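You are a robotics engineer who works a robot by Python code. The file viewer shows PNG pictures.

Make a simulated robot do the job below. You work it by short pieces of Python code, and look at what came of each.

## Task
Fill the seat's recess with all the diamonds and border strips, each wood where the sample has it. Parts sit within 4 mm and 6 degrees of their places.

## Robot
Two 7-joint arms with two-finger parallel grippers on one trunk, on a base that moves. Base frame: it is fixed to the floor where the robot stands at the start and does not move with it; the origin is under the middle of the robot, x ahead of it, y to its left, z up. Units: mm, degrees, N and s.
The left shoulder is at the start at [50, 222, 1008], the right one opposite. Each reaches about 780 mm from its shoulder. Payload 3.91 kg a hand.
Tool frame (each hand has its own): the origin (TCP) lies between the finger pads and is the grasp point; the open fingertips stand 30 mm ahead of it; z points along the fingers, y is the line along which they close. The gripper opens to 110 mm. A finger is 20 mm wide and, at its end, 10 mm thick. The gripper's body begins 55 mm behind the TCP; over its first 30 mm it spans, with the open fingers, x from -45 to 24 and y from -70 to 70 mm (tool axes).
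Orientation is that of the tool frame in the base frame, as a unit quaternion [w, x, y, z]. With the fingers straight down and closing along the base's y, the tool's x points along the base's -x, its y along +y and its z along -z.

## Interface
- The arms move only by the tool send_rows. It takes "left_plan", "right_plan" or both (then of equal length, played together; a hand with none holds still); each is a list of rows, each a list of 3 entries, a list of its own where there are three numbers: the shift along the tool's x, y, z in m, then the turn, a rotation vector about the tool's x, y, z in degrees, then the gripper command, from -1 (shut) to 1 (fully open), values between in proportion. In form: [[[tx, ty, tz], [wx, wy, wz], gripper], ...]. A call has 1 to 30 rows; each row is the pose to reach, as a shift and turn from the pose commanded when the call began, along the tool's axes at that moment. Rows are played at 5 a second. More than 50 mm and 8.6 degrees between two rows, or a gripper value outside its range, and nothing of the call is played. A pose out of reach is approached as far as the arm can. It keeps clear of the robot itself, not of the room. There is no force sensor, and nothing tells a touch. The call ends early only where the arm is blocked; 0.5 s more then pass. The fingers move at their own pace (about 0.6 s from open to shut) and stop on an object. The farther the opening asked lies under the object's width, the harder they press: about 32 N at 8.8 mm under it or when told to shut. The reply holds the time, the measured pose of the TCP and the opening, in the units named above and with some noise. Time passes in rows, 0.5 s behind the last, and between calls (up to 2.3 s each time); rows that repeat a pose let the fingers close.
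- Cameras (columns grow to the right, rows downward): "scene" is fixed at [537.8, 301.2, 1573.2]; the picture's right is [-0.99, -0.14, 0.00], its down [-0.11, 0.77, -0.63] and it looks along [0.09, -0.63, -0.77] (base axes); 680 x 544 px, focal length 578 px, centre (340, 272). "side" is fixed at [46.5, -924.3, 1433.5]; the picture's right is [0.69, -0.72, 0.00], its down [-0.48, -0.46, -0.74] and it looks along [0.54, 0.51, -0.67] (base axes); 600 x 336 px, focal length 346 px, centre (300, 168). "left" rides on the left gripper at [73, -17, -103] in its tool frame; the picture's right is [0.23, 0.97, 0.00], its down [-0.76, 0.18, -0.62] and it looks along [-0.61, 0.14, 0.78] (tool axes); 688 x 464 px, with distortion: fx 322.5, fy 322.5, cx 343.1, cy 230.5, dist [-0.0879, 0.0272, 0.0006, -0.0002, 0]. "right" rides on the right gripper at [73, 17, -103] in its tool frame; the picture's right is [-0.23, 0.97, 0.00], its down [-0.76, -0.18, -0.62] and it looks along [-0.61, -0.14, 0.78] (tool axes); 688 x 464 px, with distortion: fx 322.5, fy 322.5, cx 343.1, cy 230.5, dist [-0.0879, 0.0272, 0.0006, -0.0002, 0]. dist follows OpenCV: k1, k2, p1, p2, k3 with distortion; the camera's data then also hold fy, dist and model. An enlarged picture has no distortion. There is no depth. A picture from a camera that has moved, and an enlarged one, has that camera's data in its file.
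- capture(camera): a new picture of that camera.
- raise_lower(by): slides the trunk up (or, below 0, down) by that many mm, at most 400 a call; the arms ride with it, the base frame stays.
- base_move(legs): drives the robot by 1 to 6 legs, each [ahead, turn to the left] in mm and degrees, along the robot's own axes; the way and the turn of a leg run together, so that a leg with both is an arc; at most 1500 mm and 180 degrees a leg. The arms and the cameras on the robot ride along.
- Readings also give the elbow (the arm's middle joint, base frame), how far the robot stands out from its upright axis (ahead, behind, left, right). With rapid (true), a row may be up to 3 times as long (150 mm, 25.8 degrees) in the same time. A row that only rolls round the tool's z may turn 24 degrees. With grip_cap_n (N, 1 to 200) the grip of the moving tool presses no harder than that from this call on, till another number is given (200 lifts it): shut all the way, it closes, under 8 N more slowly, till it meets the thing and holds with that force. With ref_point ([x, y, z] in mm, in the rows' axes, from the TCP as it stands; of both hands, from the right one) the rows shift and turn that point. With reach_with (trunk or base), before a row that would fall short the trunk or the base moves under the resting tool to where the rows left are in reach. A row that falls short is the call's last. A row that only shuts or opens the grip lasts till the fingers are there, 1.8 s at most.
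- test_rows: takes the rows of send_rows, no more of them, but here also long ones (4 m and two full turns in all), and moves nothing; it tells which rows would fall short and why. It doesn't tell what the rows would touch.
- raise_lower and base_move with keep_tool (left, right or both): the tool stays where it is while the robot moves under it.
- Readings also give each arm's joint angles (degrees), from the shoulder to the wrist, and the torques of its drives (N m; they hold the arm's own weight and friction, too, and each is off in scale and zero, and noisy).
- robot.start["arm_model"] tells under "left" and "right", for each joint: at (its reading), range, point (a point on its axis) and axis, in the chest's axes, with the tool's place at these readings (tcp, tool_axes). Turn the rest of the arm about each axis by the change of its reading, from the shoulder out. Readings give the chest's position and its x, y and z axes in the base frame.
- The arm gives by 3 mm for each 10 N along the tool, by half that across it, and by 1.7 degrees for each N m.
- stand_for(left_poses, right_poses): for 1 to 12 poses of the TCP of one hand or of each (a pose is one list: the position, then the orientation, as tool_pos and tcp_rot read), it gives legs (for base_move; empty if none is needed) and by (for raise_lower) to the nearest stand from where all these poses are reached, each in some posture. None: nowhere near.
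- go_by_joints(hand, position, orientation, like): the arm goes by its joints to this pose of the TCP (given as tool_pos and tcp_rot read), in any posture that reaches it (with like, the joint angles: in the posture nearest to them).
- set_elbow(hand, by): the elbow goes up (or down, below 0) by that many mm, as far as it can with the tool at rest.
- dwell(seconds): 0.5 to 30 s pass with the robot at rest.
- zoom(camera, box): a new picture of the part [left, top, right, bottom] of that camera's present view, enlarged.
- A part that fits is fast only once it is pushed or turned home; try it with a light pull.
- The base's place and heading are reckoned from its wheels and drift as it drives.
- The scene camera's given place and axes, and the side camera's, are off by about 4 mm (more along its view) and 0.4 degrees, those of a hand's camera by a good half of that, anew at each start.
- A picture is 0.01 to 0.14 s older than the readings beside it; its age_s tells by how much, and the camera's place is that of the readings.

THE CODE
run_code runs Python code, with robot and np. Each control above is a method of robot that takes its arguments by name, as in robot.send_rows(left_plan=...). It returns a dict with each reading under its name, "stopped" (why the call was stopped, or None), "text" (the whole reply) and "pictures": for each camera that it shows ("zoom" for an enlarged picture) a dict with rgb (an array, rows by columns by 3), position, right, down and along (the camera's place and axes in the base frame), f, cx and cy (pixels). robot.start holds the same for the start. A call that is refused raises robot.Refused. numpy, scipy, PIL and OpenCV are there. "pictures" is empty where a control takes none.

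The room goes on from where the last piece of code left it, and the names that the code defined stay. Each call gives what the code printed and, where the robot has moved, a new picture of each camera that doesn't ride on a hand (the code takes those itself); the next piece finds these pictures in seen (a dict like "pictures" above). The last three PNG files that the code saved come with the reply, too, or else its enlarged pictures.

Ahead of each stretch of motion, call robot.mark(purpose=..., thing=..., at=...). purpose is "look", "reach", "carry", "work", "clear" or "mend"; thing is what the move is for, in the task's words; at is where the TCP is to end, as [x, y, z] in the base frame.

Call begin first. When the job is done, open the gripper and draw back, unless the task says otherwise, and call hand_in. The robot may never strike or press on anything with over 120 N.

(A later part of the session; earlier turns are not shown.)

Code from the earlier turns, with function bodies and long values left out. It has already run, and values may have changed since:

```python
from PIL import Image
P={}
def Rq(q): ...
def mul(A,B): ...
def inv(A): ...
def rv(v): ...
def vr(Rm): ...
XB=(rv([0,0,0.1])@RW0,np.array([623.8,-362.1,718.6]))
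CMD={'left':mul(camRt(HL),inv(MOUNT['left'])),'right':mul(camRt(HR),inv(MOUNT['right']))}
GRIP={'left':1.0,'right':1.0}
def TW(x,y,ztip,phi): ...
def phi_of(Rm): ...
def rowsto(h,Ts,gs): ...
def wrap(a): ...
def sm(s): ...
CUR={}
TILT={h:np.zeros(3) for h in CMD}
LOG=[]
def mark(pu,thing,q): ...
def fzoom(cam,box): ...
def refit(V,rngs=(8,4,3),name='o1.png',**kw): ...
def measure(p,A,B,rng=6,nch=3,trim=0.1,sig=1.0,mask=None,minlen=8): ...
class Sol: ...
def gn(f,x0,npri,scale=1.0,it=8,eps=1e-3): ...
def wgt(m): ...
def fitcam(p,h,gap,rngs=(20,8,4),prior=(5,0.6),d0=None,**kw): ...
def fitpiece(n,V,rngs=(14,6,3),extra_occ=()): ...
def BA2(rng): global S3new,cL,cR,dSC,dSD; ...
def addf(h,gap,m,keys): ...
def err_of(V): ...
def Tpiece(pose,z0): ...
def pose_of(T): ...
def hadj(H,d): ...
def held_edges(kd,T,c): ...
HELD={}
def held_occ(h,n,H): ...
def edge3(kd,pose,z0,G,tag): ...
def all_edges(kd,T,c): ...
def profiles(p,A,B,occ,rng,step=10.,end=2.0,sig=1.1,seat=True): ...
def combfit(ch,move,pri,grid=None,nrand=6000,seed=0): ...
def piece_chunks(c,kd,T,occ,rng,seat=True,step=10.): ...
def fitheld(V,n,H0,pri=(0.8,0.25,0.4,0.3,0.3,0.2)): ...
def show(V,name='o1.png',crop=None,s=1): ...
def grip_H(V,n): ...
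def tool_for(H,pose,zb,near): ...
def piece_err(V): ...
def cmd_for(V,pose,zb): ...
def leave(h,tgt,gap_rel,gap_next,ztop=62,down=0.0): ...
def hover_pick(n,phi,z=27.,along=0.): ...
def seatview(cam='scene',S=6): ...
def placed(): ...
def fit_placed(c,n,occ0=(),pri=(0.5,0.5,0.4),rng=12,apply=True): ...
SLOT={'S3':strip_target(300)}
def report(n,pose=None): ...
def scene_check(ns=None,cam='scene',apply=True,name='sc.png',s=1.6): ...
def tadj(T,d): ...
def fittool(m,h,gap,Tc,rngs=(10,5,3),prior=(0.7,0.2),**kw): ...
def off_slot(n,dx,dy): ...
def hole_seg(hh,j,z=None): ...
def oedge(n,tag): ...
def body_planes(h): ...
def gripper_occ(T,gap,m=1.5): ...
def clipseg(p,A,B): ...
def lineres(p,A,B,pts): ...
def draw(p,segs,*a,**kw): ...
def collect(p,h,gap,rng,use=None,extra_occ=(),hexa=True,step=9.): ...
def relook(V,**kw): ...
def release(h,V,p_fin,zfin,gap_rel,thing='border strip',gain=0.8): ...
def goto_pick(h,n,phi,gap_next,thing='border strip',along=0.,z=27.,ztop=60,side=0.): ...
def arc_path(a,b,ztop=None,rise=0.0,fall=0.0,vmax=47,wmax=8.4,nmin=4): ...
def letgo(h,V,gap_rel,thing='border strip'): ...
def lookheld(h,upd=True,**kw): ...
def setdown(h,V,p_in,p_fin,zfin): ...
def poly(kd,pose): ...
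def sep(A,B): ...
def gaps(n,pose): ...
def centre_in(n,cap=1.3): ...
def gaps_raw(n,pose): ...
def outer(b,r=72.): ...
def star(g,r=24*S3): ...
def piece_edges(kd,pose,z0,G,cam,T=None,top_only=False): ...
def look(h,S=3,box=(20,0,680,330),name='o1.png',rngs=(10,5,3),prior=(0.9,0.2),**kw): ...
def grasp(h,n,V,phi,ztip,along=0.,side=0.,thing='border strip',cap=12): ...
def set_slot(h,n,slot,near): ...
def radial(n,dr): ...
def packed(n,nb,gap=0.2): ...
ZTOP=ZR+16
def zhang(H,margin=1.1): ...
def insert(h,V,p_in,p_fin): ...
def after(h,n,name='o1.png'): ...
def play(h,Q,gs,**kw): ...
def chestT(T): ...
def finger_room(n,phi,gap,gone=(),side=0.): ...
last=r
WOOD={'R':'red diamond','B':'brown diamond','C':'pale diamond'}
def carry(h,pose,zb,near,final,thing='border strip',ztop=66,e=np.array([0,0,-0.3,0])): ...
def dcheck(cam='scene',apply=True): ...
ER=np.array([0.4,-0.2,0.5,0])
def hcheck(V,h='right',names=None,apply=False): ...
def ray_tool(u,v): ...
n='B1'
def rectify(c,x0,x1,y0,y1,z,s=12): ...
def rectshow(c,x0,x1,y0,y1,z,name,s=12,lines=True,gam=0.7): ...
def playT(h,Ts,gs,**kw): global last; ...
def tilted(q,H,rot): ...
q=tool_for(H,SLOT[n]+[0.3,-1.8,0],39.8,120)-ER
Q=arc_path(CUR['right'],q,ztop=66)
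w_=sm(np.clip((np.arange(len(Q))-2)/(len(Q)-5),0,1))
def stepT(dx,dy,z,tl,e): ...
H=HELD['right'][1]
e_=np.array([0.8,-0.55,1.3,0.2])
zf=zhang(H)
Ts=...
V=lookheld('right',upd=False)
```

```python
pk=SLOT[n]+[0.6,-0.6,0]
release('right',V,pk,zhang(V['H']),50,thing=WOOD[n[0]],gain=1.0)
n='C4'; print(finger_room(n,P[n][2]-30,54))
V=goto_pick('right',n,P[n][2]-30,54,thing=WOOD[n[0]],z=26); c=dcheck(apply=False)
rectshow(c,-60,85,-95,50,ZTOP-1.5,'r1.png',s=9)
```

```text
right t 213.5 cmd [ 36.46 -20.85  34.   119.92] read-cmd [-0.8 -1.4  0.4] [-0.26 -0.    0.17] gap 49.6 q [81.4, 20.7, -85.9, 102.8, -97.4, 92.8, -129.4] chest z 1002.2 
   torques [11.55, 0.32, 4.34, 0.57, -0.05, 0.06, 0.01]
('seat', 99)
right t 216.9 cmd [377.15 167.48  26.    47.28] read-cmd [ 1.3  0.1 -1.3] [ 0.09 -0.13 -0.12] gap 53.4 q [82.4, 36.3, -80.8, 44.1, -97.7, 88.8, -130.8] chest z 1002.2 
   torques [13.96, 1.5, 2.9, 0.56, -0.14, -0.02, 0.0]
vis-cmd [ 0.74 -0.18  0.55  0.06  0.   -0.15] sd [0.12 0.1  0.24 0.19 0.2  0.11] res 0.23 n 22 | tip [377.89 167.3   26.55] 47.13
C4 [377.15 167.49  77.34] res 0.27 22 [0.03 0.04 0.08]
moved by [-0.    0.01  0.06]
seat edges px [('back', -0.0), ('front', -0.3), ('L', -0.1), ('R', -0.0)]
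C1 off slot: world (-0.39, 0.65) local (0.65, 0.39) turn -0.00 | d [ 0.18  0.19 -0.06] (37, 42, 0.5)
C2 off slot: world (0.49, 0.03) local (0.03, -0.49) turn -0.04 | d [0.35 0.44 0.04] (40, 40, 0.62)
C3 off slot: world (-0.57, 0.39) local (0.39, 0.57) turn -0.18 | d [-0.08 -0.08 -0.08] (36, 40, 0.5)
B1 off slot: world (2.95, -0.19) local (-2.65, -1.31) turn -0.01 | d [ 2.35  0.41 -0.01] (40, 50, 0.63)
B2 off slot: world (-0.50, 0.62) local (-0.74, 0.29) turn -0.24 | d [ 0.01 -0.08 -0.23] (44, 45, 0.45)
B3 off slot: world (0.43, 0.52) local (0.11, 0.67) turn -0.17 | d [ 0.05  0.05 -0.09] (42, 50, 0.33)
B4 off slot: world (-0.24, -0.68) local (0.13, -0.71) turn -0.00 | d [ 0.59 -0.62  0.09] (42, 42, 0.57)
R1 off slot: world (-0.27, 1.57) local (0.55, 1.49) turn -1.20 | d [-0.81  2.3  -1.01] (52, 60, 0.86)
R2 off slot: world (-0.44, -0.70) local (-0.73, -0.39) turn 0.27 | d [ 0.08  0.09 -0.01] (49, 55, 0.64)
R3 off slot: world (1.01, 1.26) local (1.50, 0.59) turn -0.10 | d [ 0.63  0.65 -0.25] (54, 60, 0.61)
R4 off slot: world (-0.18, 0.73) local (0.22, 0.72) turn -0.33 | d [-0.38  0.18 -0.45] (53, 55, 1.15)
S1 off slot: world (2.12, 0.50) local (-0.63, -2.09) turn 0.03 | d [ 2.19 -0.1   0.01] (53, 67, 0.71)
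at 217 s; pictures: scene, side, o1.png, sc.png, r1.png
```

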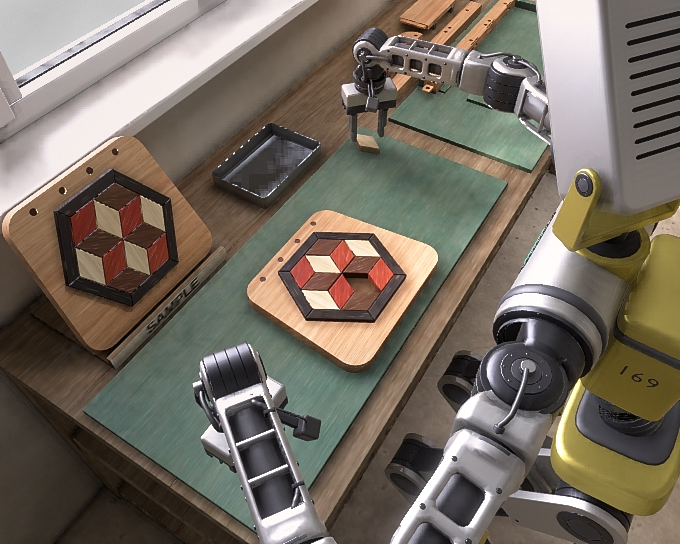

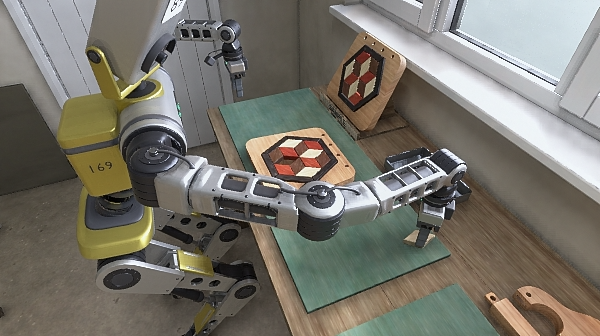

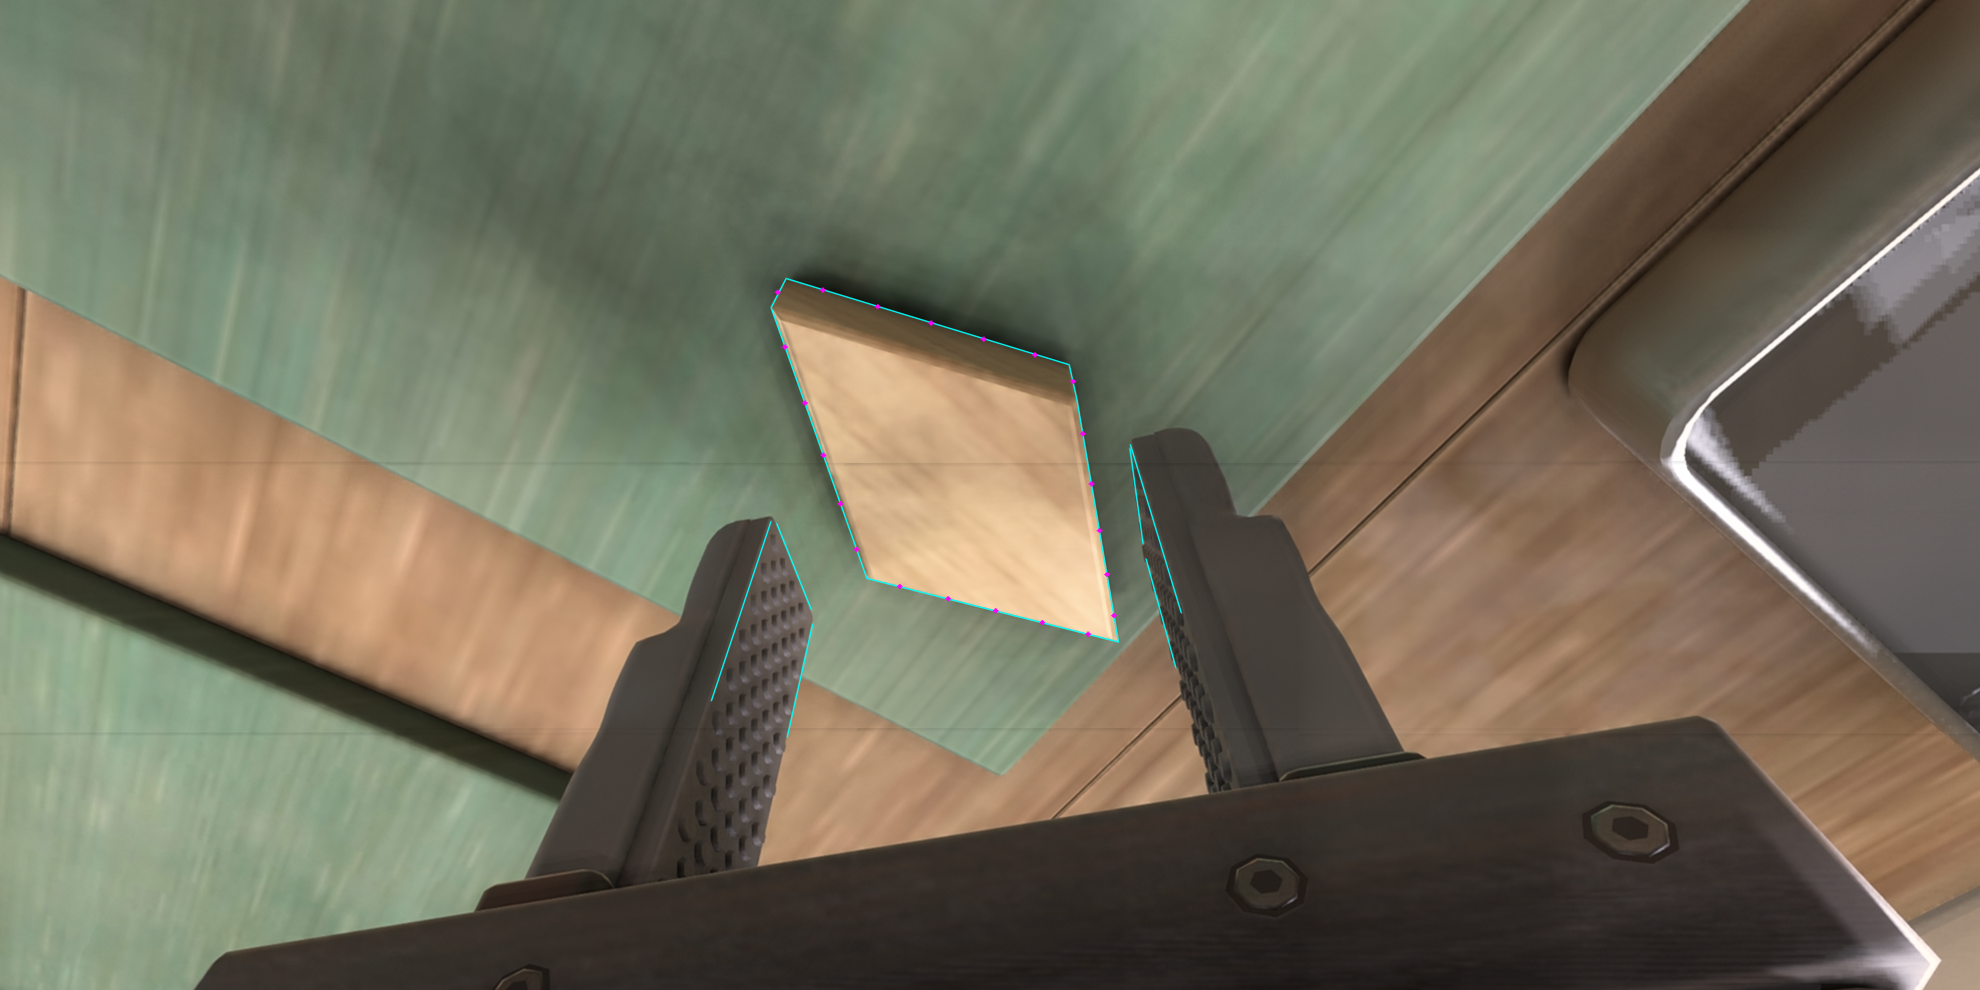

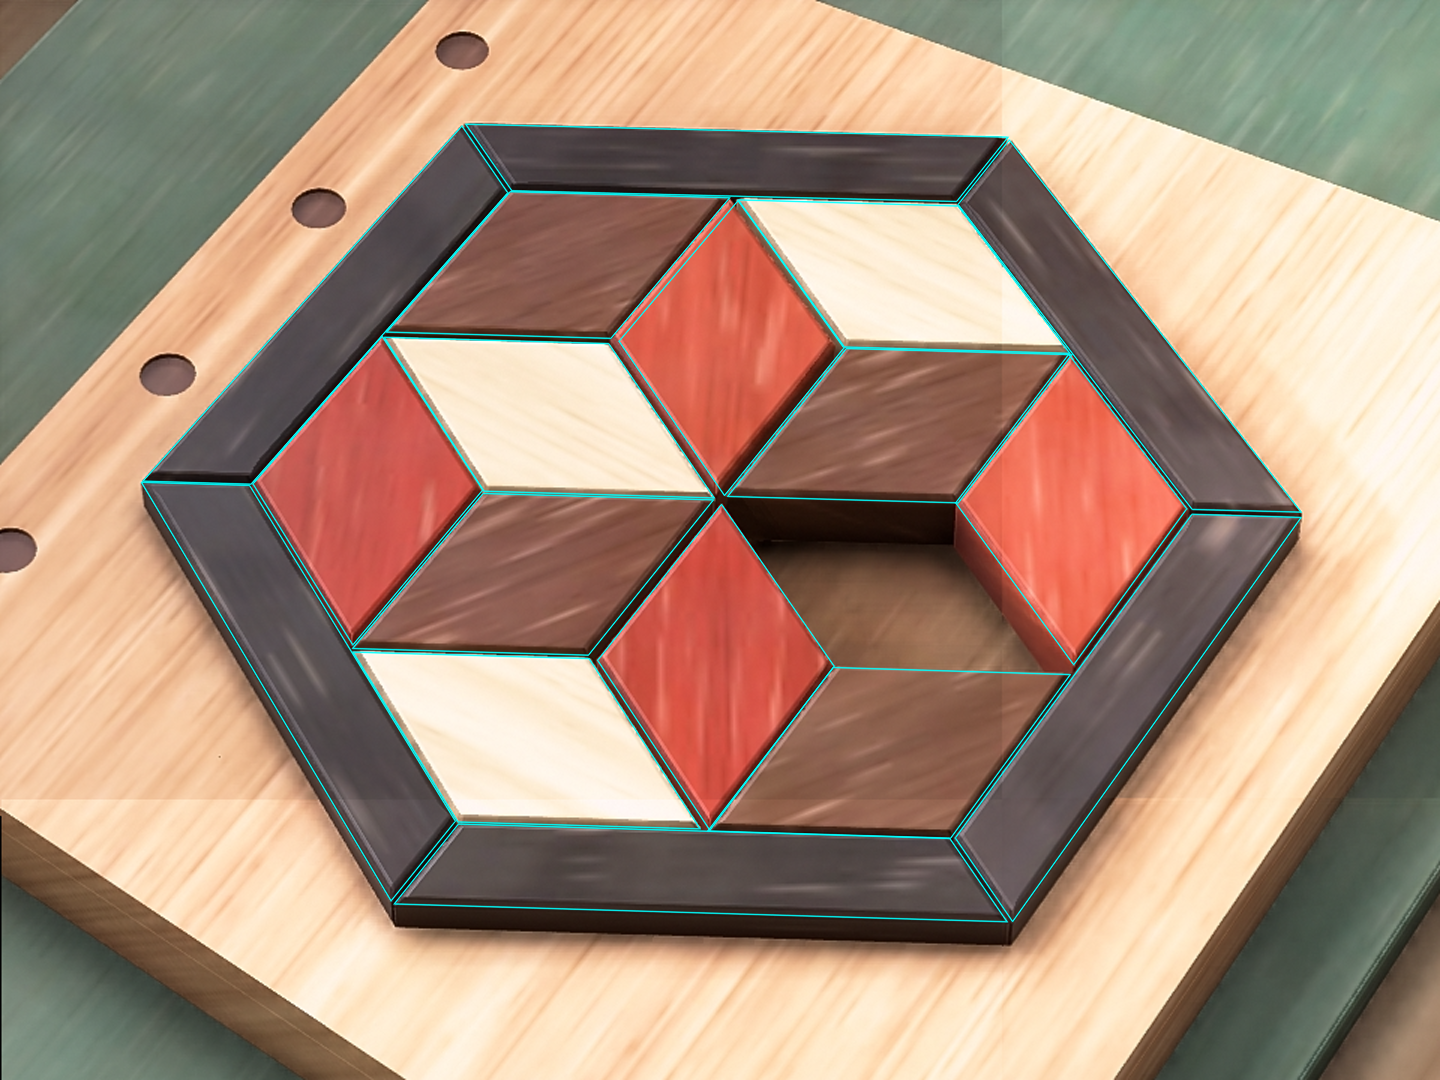

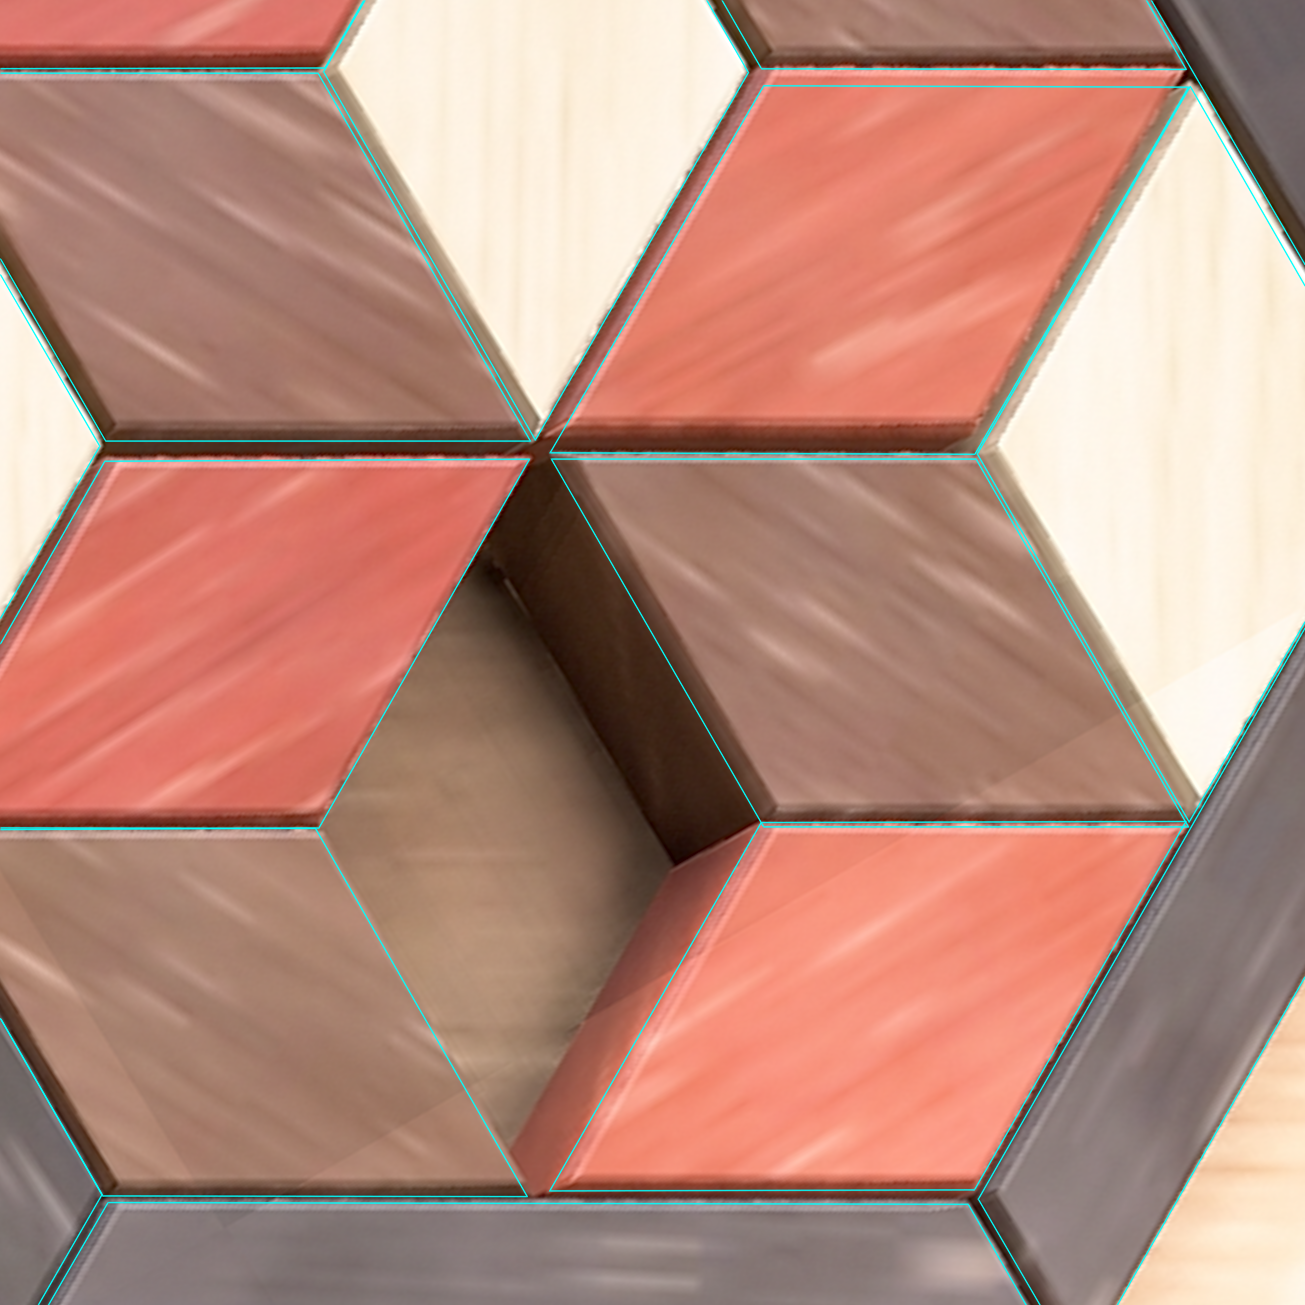

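```python
P['R1']=SLOT['R1']+[0.0,1.1,-0.3]; P['C2']=SLOT['C2']+[0.45,0.0,0]; P['B1']=SLOT['B1']+[0.8,-0.3,0]; P['R3']=SLOT['R3']+[0.4,0.4,0.1]
V=grasp('right',n,V,P[n][2]-30,10.0,thing=WOOD[n[0]]); set_slot('right',n,star(270),60)
p_in=centre_in(n)
V=carry('right',p_in,37.3,60,(SLOT[n],25),thing=WOOD[n[0]],e=np.array([0.3,-0.1,0.7,0])); print(gaps(n,pose_of(mul(V['T'],V['H'])))); hcheck(V)
rectshow(V['cam'],-60,85,-125,20,ZTOP-1.5,'r1.png',s=9)
```

```text
right t 219.3 cmd [376.41 167.67   9.45  47.48] read-cmd [-0.4 -0.6  0.8] [ 0.11 -0.02  0.08] gap 40.5 q [80.8, 35.7, -81.0, 43.2, -97.8, 87.0, -131.4] chest z 1002.2 
   torques [14.12, 1.18, 3.08, 0.28, -0.06, 0.07, -0.02]
vis-cmd [0. 0. 0. 0. 0. 0.] sd [0.9 0.9 0.9 0.2 0.2 0.2] res nan n 0 | tip [376.41 167.67   9.45] 47.48
held d [-0.12  0.05  0.17  0.08  0.07 -0.16] sd [0.06 0.05 0.14 0.17 0.14 0.1 ] (49, 54, 0.43) | in W [376.46 167.77  77.64] z -0.73 tilt [-0.01  0.1 ]
H [-1.100e-01  3.000e-02  4.017e+01]
slot [ -0.   -41.57  90.  ] hand 59.8
entry C4 off slot: world (0.06, -0.02) local (-0.02, -0.06) turn 0.00 {'C3': 1.5, 'B1': 1.2, 'B2': 1.9, 'B4': 1.47, 'R1': 2.36, 'R2': 0.76, 'R3': 0.76, 'S5': 1.2}
16 rows; every row is in reach
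right t 222.8 cmd [ -0.26 -41.6   46.77  59.84] read-cmd [-2.   0.8 -1.3] [ 0.11 -0.12  0.06] gap 40.5 q [80.8, 14.1, -84.2, 102.5, -98.0, 95.4, -63.3] chest z 1005.1 
   torques [11.37, -0.48, 4.34, 0.3, -0.16, -0.05, -0.01]
vis-cmd [-0.21 -0.35  0.43 -0.05  0.16  0.1 ] sd [0.06 0.03 0.05 0.04 0.04 0.02] res 0.31 n 66 | tip [ -0.47 -41.94  47.21] 59.94
held d [ 0.16 -0.04 -0.    0.21 -0.64 -0.11] sd [0.04 0.04 0.05 0.17 0.17 0.1 ] (51, 57, 0.63) | in W [ -0.41 -41.9   90.22] z 37.04 tilt [-0.37 -0.3 ]
C4 off slot: world (-0.41, -0.33) local (-0.33, 0.41) turn 0.22 z 37.04
{'C3': 1.11, 'B1': 1.72, 'B2': 2.08, 'B4': 0.86, 'R1': 2.67, 'R2': 0.55, 'R3': 0.97, 'S5': 0.89}
C1 off slot: world (-0.32, 0.37) local (0.37, 0.32) turn 0.08 | d [ 0.25 -0.09  0.02] sd [0.02 0.04 0.07] (50, 51, 0.81)
C2 off slot: world (0.35, -0.06) local (-0.06, -0.35) turn 0.01 | d [-0.1  -0.06  0.01] sd [0.16 0.29 0.72] (6, 6, 0.1)
C3 hidden
B1 hidden
B2 off slot: world (-1.45, 1.08) local (-1.79, 0.21) turn -0.16 | d [-0.94  0.38 -0.15] sd [0.06 0.08 0.18] (20, 25, 0.32)
B3 hidden
B4 off slot: world (-1.01, 0.37) local (-1.06, -0.18) turn -0.07 | d [-0.18  0.43  0.02] sd [0.03 0.03 0.06] (52, 57, 0.75)
R1 off slot: world (-1.12, -0.90) local (-1.42, -0.22) turn -0.19 | d [-1.12 -2.    0.11] sd [0.12 0.09 0.53] (7, 13, 0.12)
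R2 off slot: world (-0.54, -0.67) local (-0.80, -0.31) turn 0.15 | d [-0.02  0.12 -0.13] sd [0.06 0.06 0.16] (26, 27, 0.43)
R3 off slot: world (0.27, 0.01) local (0.24, -0.12) turn 0.24 | d [-0.13 -0.39  0.14] sd [0.08 0.04 0.19] (17, 19, 0.36)
R4 off slot: world (-0.10, 0.32) local (0.07, 0.33) turn -0.19 | d [-0.31 -0.24 -0.31] sd [0.11 0.17 0.26] (11, 11, 0.24)
at 223 s; pictures: scene, side, o1.png, r1.png
```

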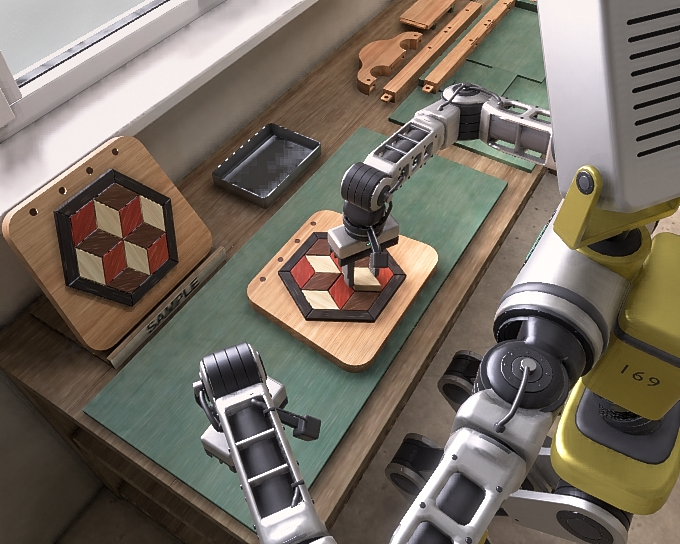

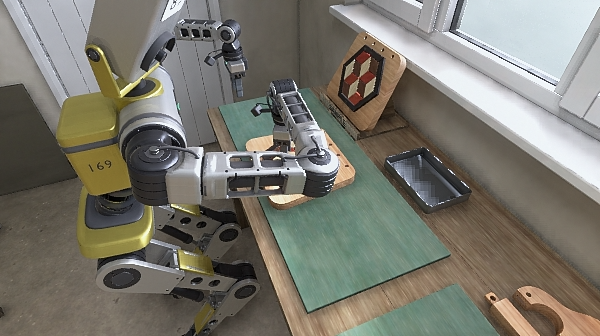

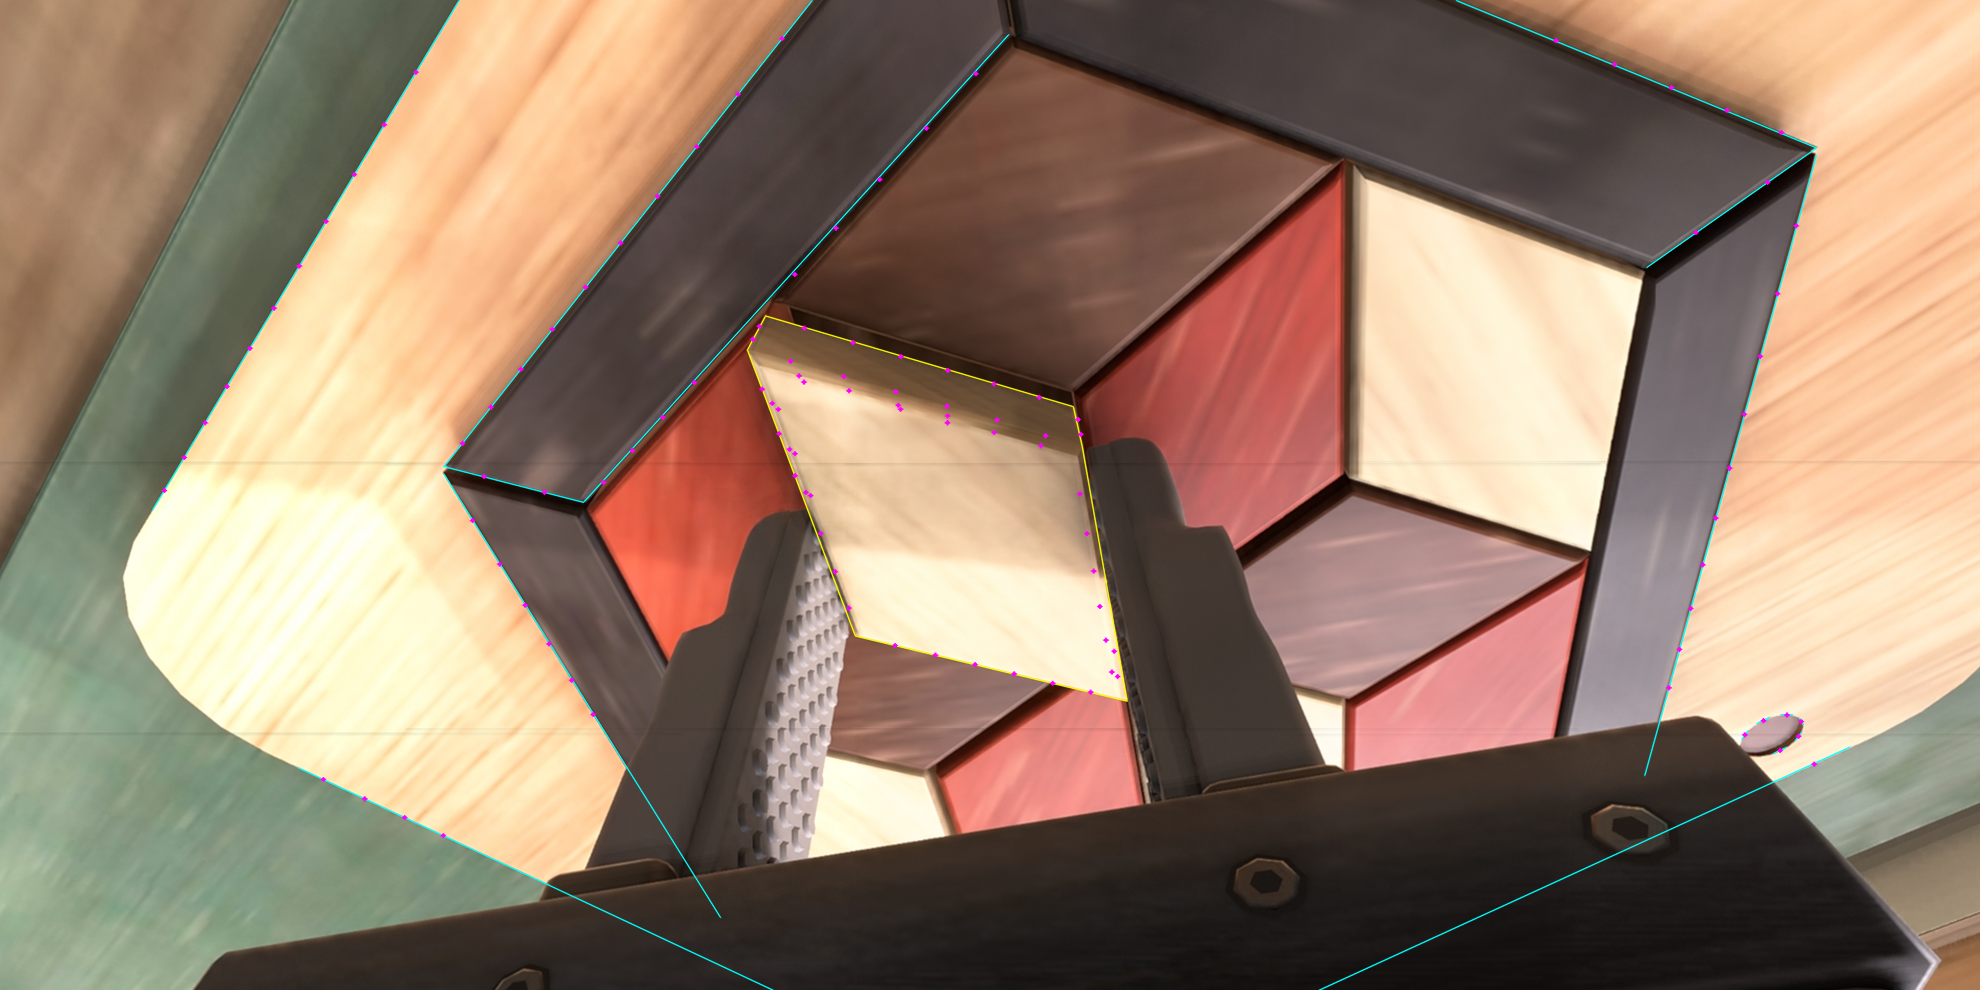

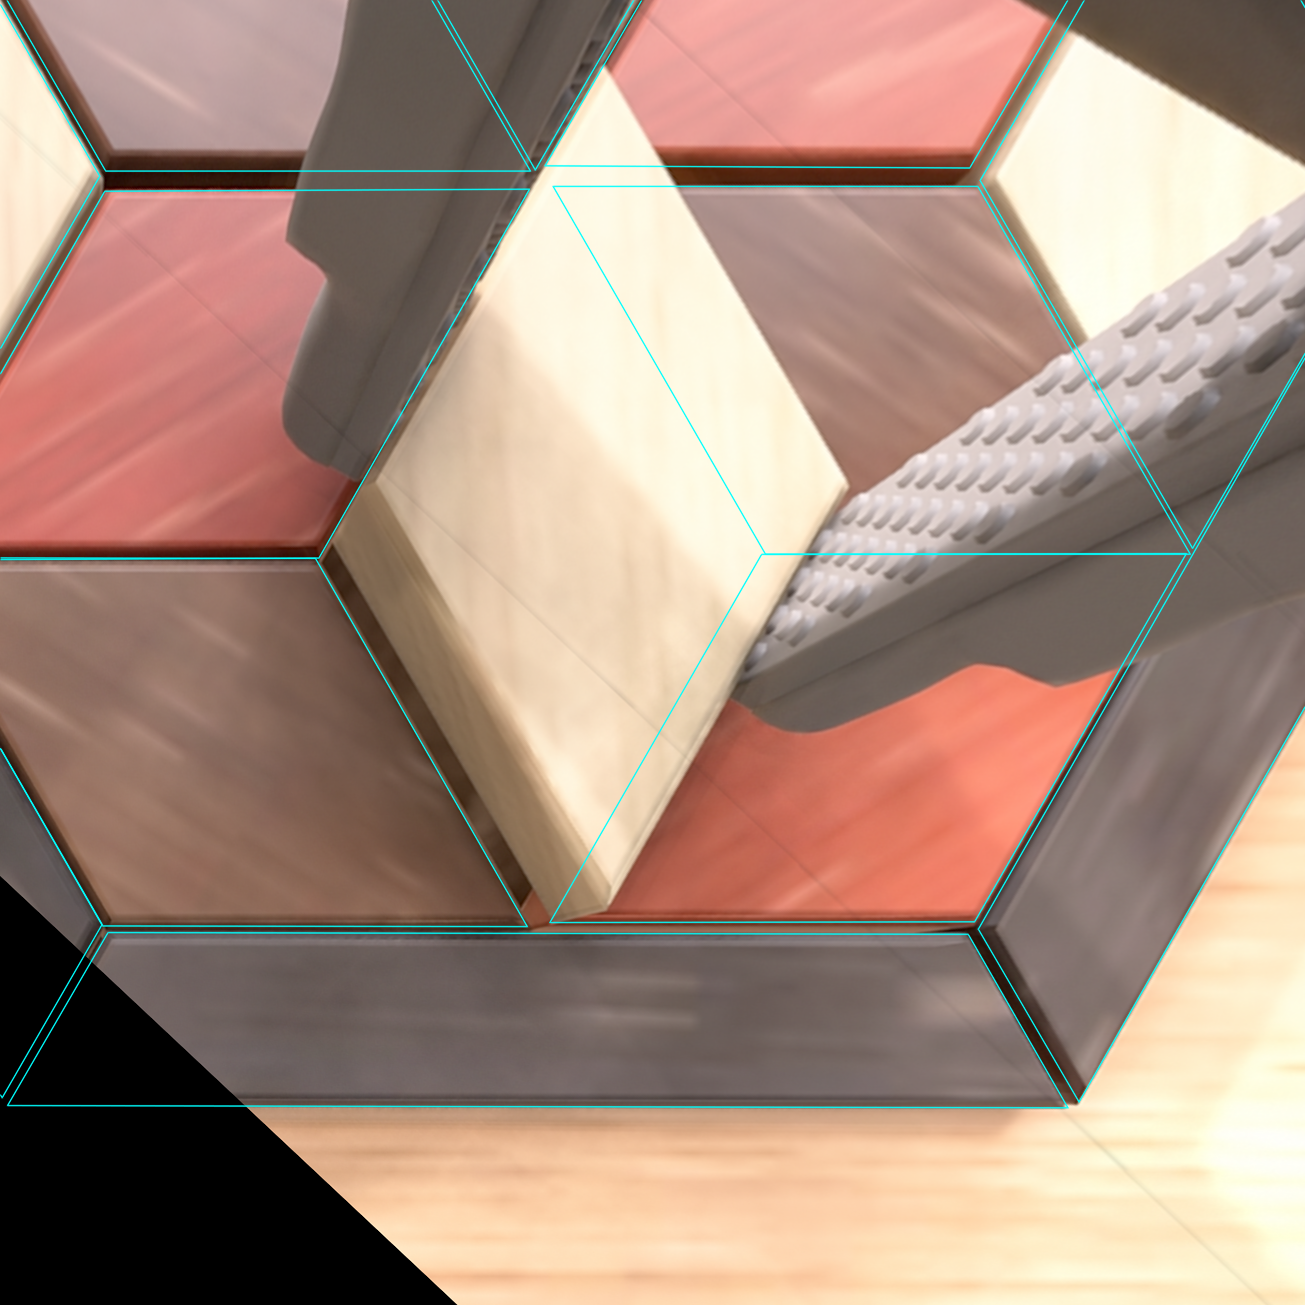

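```python
pk=SLOT[n]+[-0.15,-0.15,0]
mark('carry',WOOD[n[0]],cmd_for(V,pk,zhang(V['H'])))
V=insert('right',V,pk,pk)
```

```text
right t 224.1 cmd [-3.000e-02 -4.143e+01  3.457e+01  5.962e+01] read-cmd [-0.9  0.2  0.8] [ 0.22 -0.24  0.28] gap 40.5 q [79.8, 14.3, -85.2, 102.4, -99.3, 94.4, -63.5] chest z 1005.1 
   torques [10.99, 0.08, 4.26, 0.84, -0.11, -0.01, -0.04]
vis-cmd [-0.01 -0.45  1.54  0.03  0.13  0.32] sd [0.06 0.03 0.04 0.03 0.04 0.02] res 0.31 n 66 | tip [ -0.05 -41.88  36.11] 59.94
held d [ 0.01  0.    0.   -0.01  0.03  0.04] sd [0.04 0.04 0.05 0.18 0.18 0.1 ] (44, 47, 0.5) | in W [ 1.000e-02 -4.183e+01  9.017e+01] z 25.94 tilt [-0.38 -0.36]
C4 off slot: world (0.02, -0.25) local (-0.25, -0.02) turn 0.21 z 25.94
{'C3': 1.45, 'B1': 1.31, 'B2': 2.0, 'B4': 1.27, 'R1': 2.59, 'R2': 0.89, 'R3': 0.63, 'S5': 0.97} tips above parts 2.21
at 224 s; pictures: scene, side, o1.png
```

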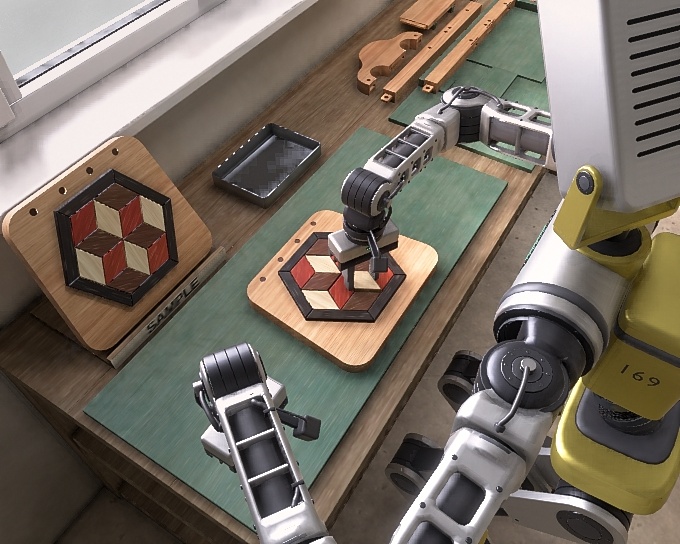

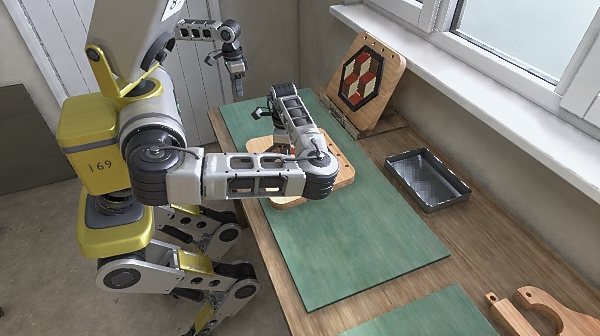

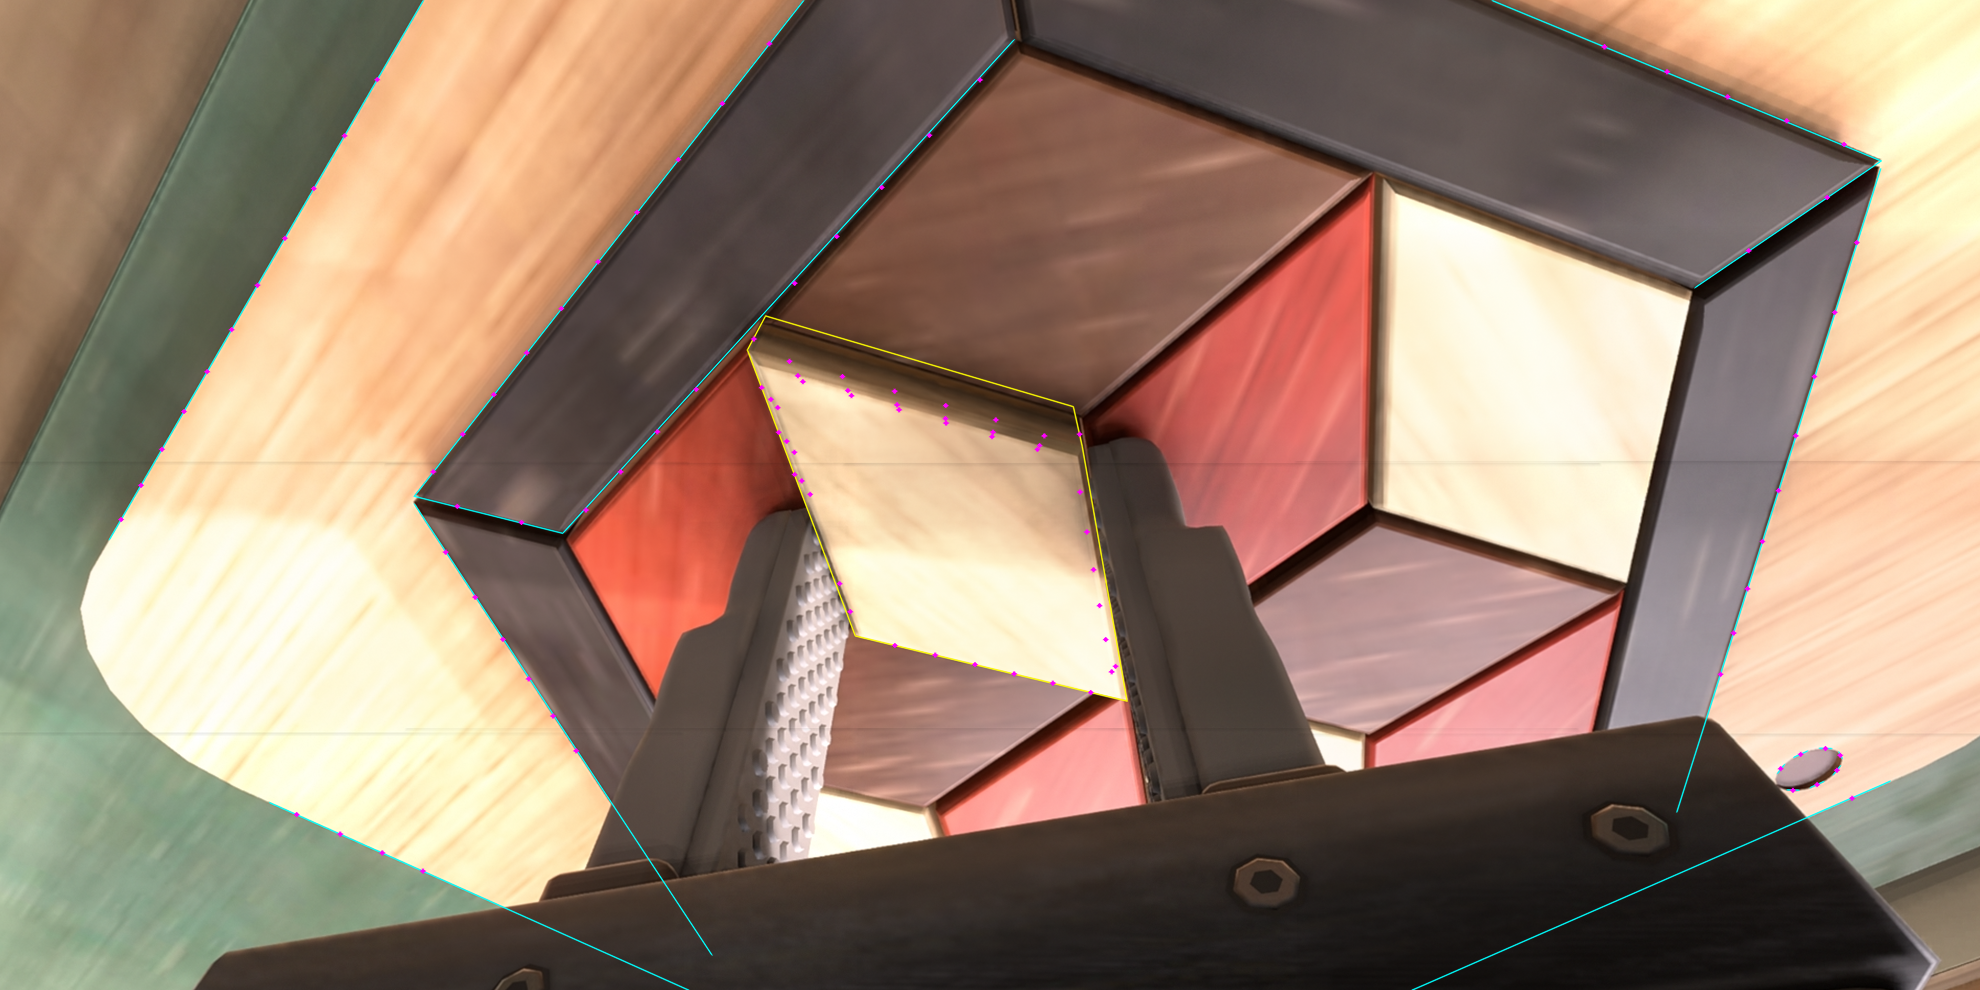

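```python
pk=pose_of(mul(V['T'],V['H']))
release('right',V,pk,zhang(V['H']),54,thing=WOOD[n[0]],gain=0.9)
V=after('right',n)
```

```text
right t 225.0 cmd [-5.000e-02 -4.142e+01  3.357e+01  5.962e+01] read-cmd [-0.  -0.2 -0.8] [ 0.1  -0.24 -0.34] gap 54.5 q [79.6, 14.5, -85.3, 102.7, -99.5, 94.3, -62.9] chest z 1005.1 
   torques [10.88, -0.8, 4.3, 0.57, -0.12, 0.04, 0.03]
vis-cmd [ 1.15 -0.81  1.38  0.02  0.14 -0.24] sd [0.06 0.03 0.04 0.03 0.04 0.02] res 0.29 n 64 | tip [  1.09 -42.23  34.95] 59.38
C4 off slot: world (0.95, -0.49) local (-0.49, -0.95) turn 0.14 d [ 0.93 -0.24 -0.07] [0.03 0.05 0.08] (48, 51, 0.64) {'C3': 2.42, 'B1': 0.63, 'B2': 2.82, 'B4': 1.98, 'R1': 2.82, 'R2': 1.8, 'R3': -0.25, 'S5': 0.73}
at 225 s; pictures: scene, side, o1.png
```

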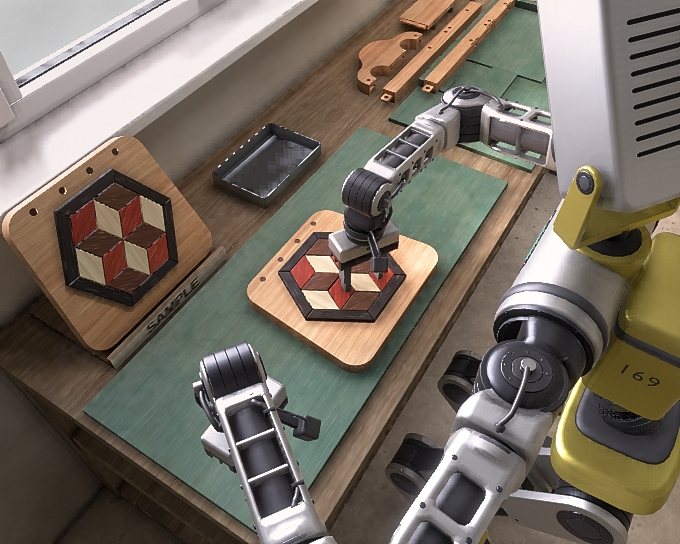

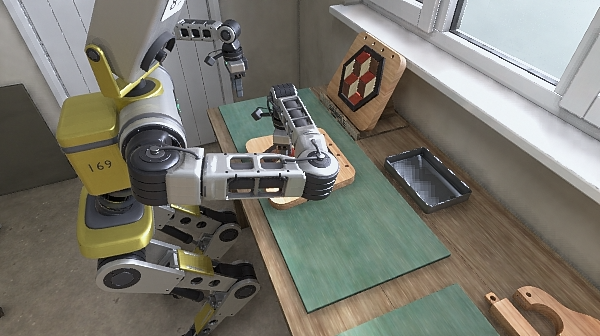

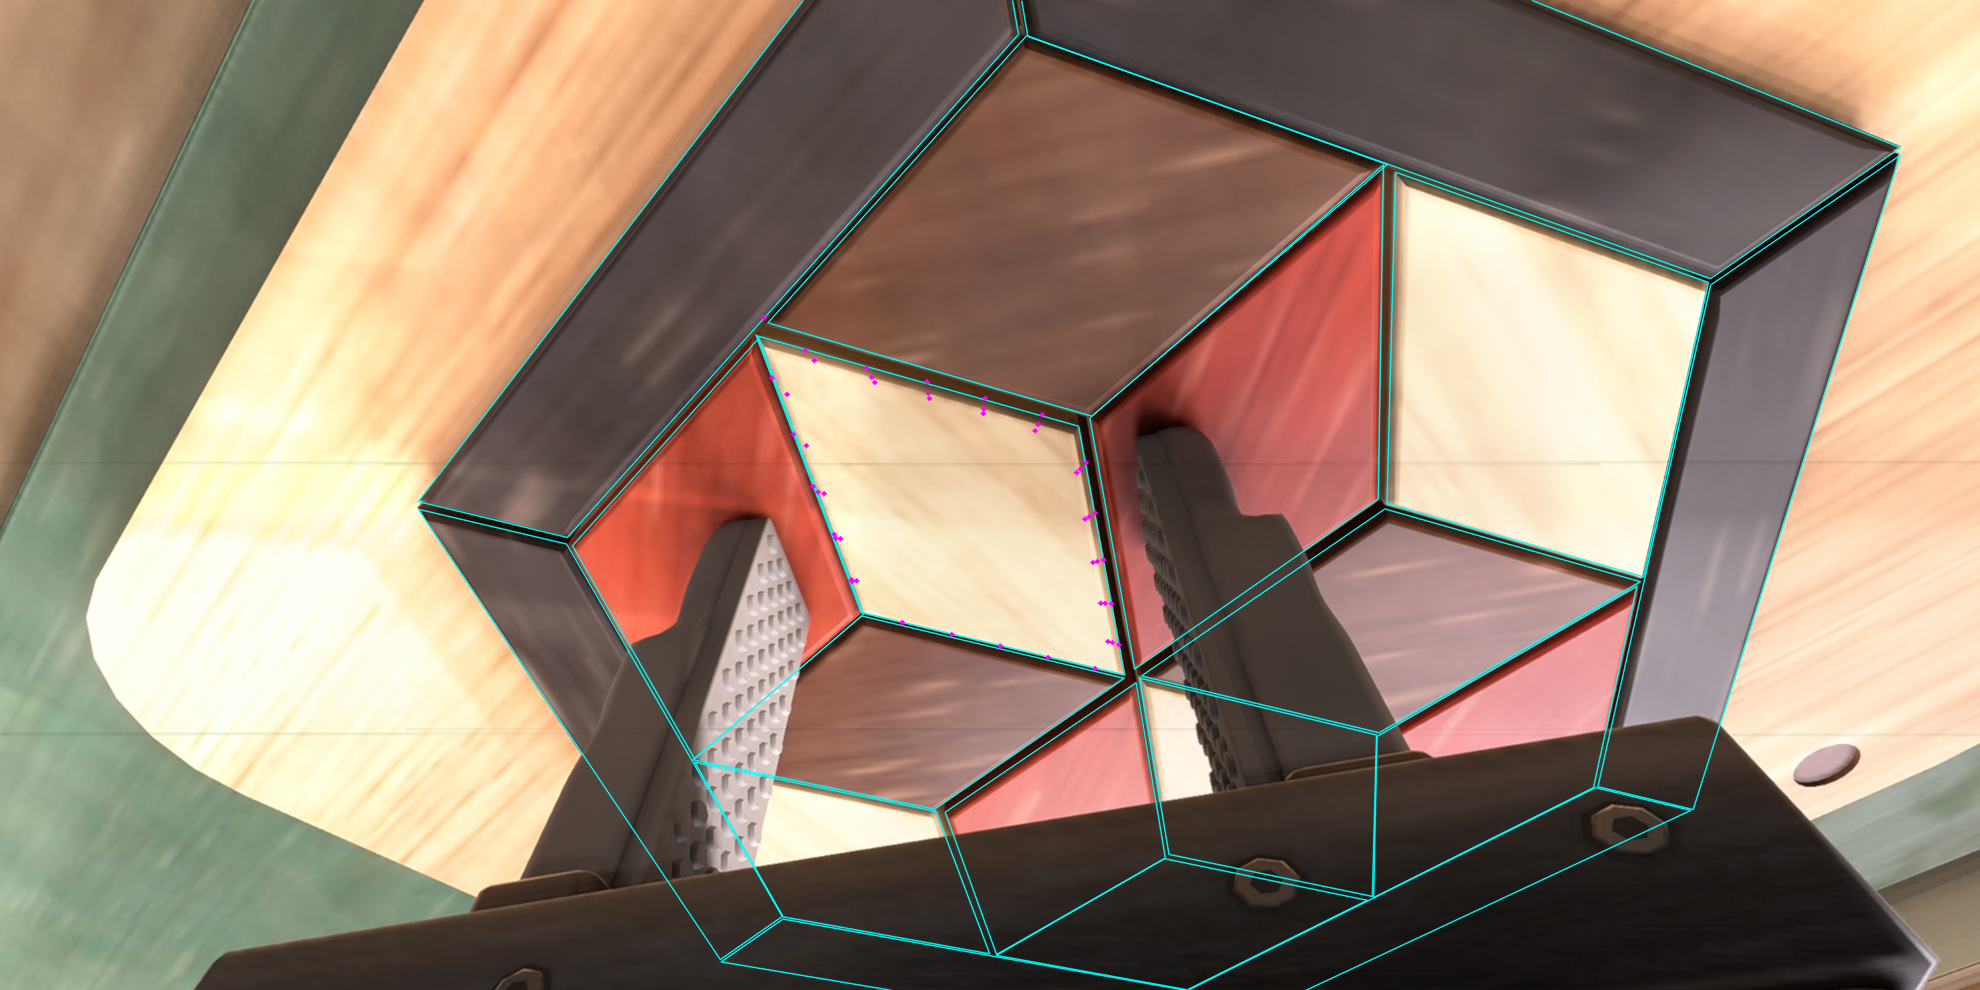

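```python
tgt=np.array([300.,-90,95,60]); Q=arc_path(CUR['right'],tgt,ztop=90)
t_=robot.test_rows(right_plan=rowsto('right',[TW(*x) for x in Q],[0]*len(Q)))['text']; print(len(Q),t_); assert 'every row' in t_
mark('clear',WOOD[n[0]],tgt); play('right',Q,np.interp(np.arange(len(Q)),[2,len(Q)-2],[GRIP['right'],1.0]))
c=dcheck(apply=False)
rectshow(c,-165,165,-145,145,ZTOP-1.5,'r1.png',s=4,lines=False,gam=0.85)
z_=robot.zoom(camera='scene',box=[0,130,230,360])['pictures']['zoom']; Image.fromarray(z_['rgb']).save('sample.png')
```

```text
13 every row is in reach
right t 227.8 cmd [300. -90.  95.  60.] read-cmd [ 0.7  0.2 -1.1] [0.12 0.11 0.05] gap 109.9 q [78.4, 76.6, -71.3, 129.0, -87.3, 97.2, -98.9] chest z 1005.1 
   torques [6.82, 1.18, 3.62, -0.61, -0.08, 0.11, 0.03]
seat edges px [('back', -0.0), ('front', -0.3), ('L', -0.1), ('R', -0.1)]
C1 off slot: world (-0.39, 0.65) local (0.65, 0.39) turn -0.00 | d [ 0.17  0.19 -0.06] (37, 42, 0.49)
C2 off slot: world (0.48, 0.11) local (0.11, -0.48) turn 0.02 | d [0.03 0.11 0.02] (45, 45, 0.54)
C3 off slot: world (-0.57, 0.39) local (0.39, 0.57) turn -0.19 | d [-0.07 -0.08 -0.09] (38, 40, 0.44)
C4 off slot: world (0.94, -0.52) local (-0.52, -0.94) turn -0.03 | d [-0.01 -0.03 -0.17] (45, 45, 0.53)
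B1 off slot: world (0.83, -0.23) local (-0.84, -0.21) turn -0.09 | d [ 0.03  0.07 -0.09] (36, 40, 0.67)
B2 off slot: world (-0.46, 0.59) local (-0.69, 0.29) turn -0.30 | d [ 0.05 -0.11 -0.29] (44, 45, 0.42)
B3 off slot: world (0.34, 0.68) local (-0.05, 0.76) turn -0.03 | d [-0.05  0.21  0.05] (36, 45, 0.28)
B4 off slot: world (-0.15, -0.69) local (0.22, -0.67) turn 0.02 | d [ 0.68 -0.63  0.12] (42, 42, 0.55)
R1 off slot: world (-0.22, 1.67) local (0.64, 1.56) turn -1.22 | d [-0.22  0.57 -0.92] (51, 60, 0.8)
R2 off slot: world (-0.48, -0.70) local (-0.77, -0.37) turn 0.41 | d [0.03 0.08 0.13] (51, 55, 0.66)
R3 off slot: world (0.55, -0.41) local (0.27, -0.63) turn 0.38 | d [ 0.15 -0.81  0.28] (55, 55, 0.83)
R4 off slot: world (-0.10, 0.70) local (0.27, 0.66) turn -0.15 | d [-0.31  0.15 -0.26] (51, 55, 0.93)
S1 off slot: world (2.14, 0.47) local (-0.66, -2.09) turn 0.04 | d [ 2.2  -0.13  0.01] (53, 67, 0.77)
S2 off slot: world (0.99, -0.62) local (-0.04, -1.16) turn 0.02 | d [ 0.74 -1.07  0.12] (73, 84, 0.92)
at 228 s; pictures: scene, side, sc.png, r1.png, sample.png
```

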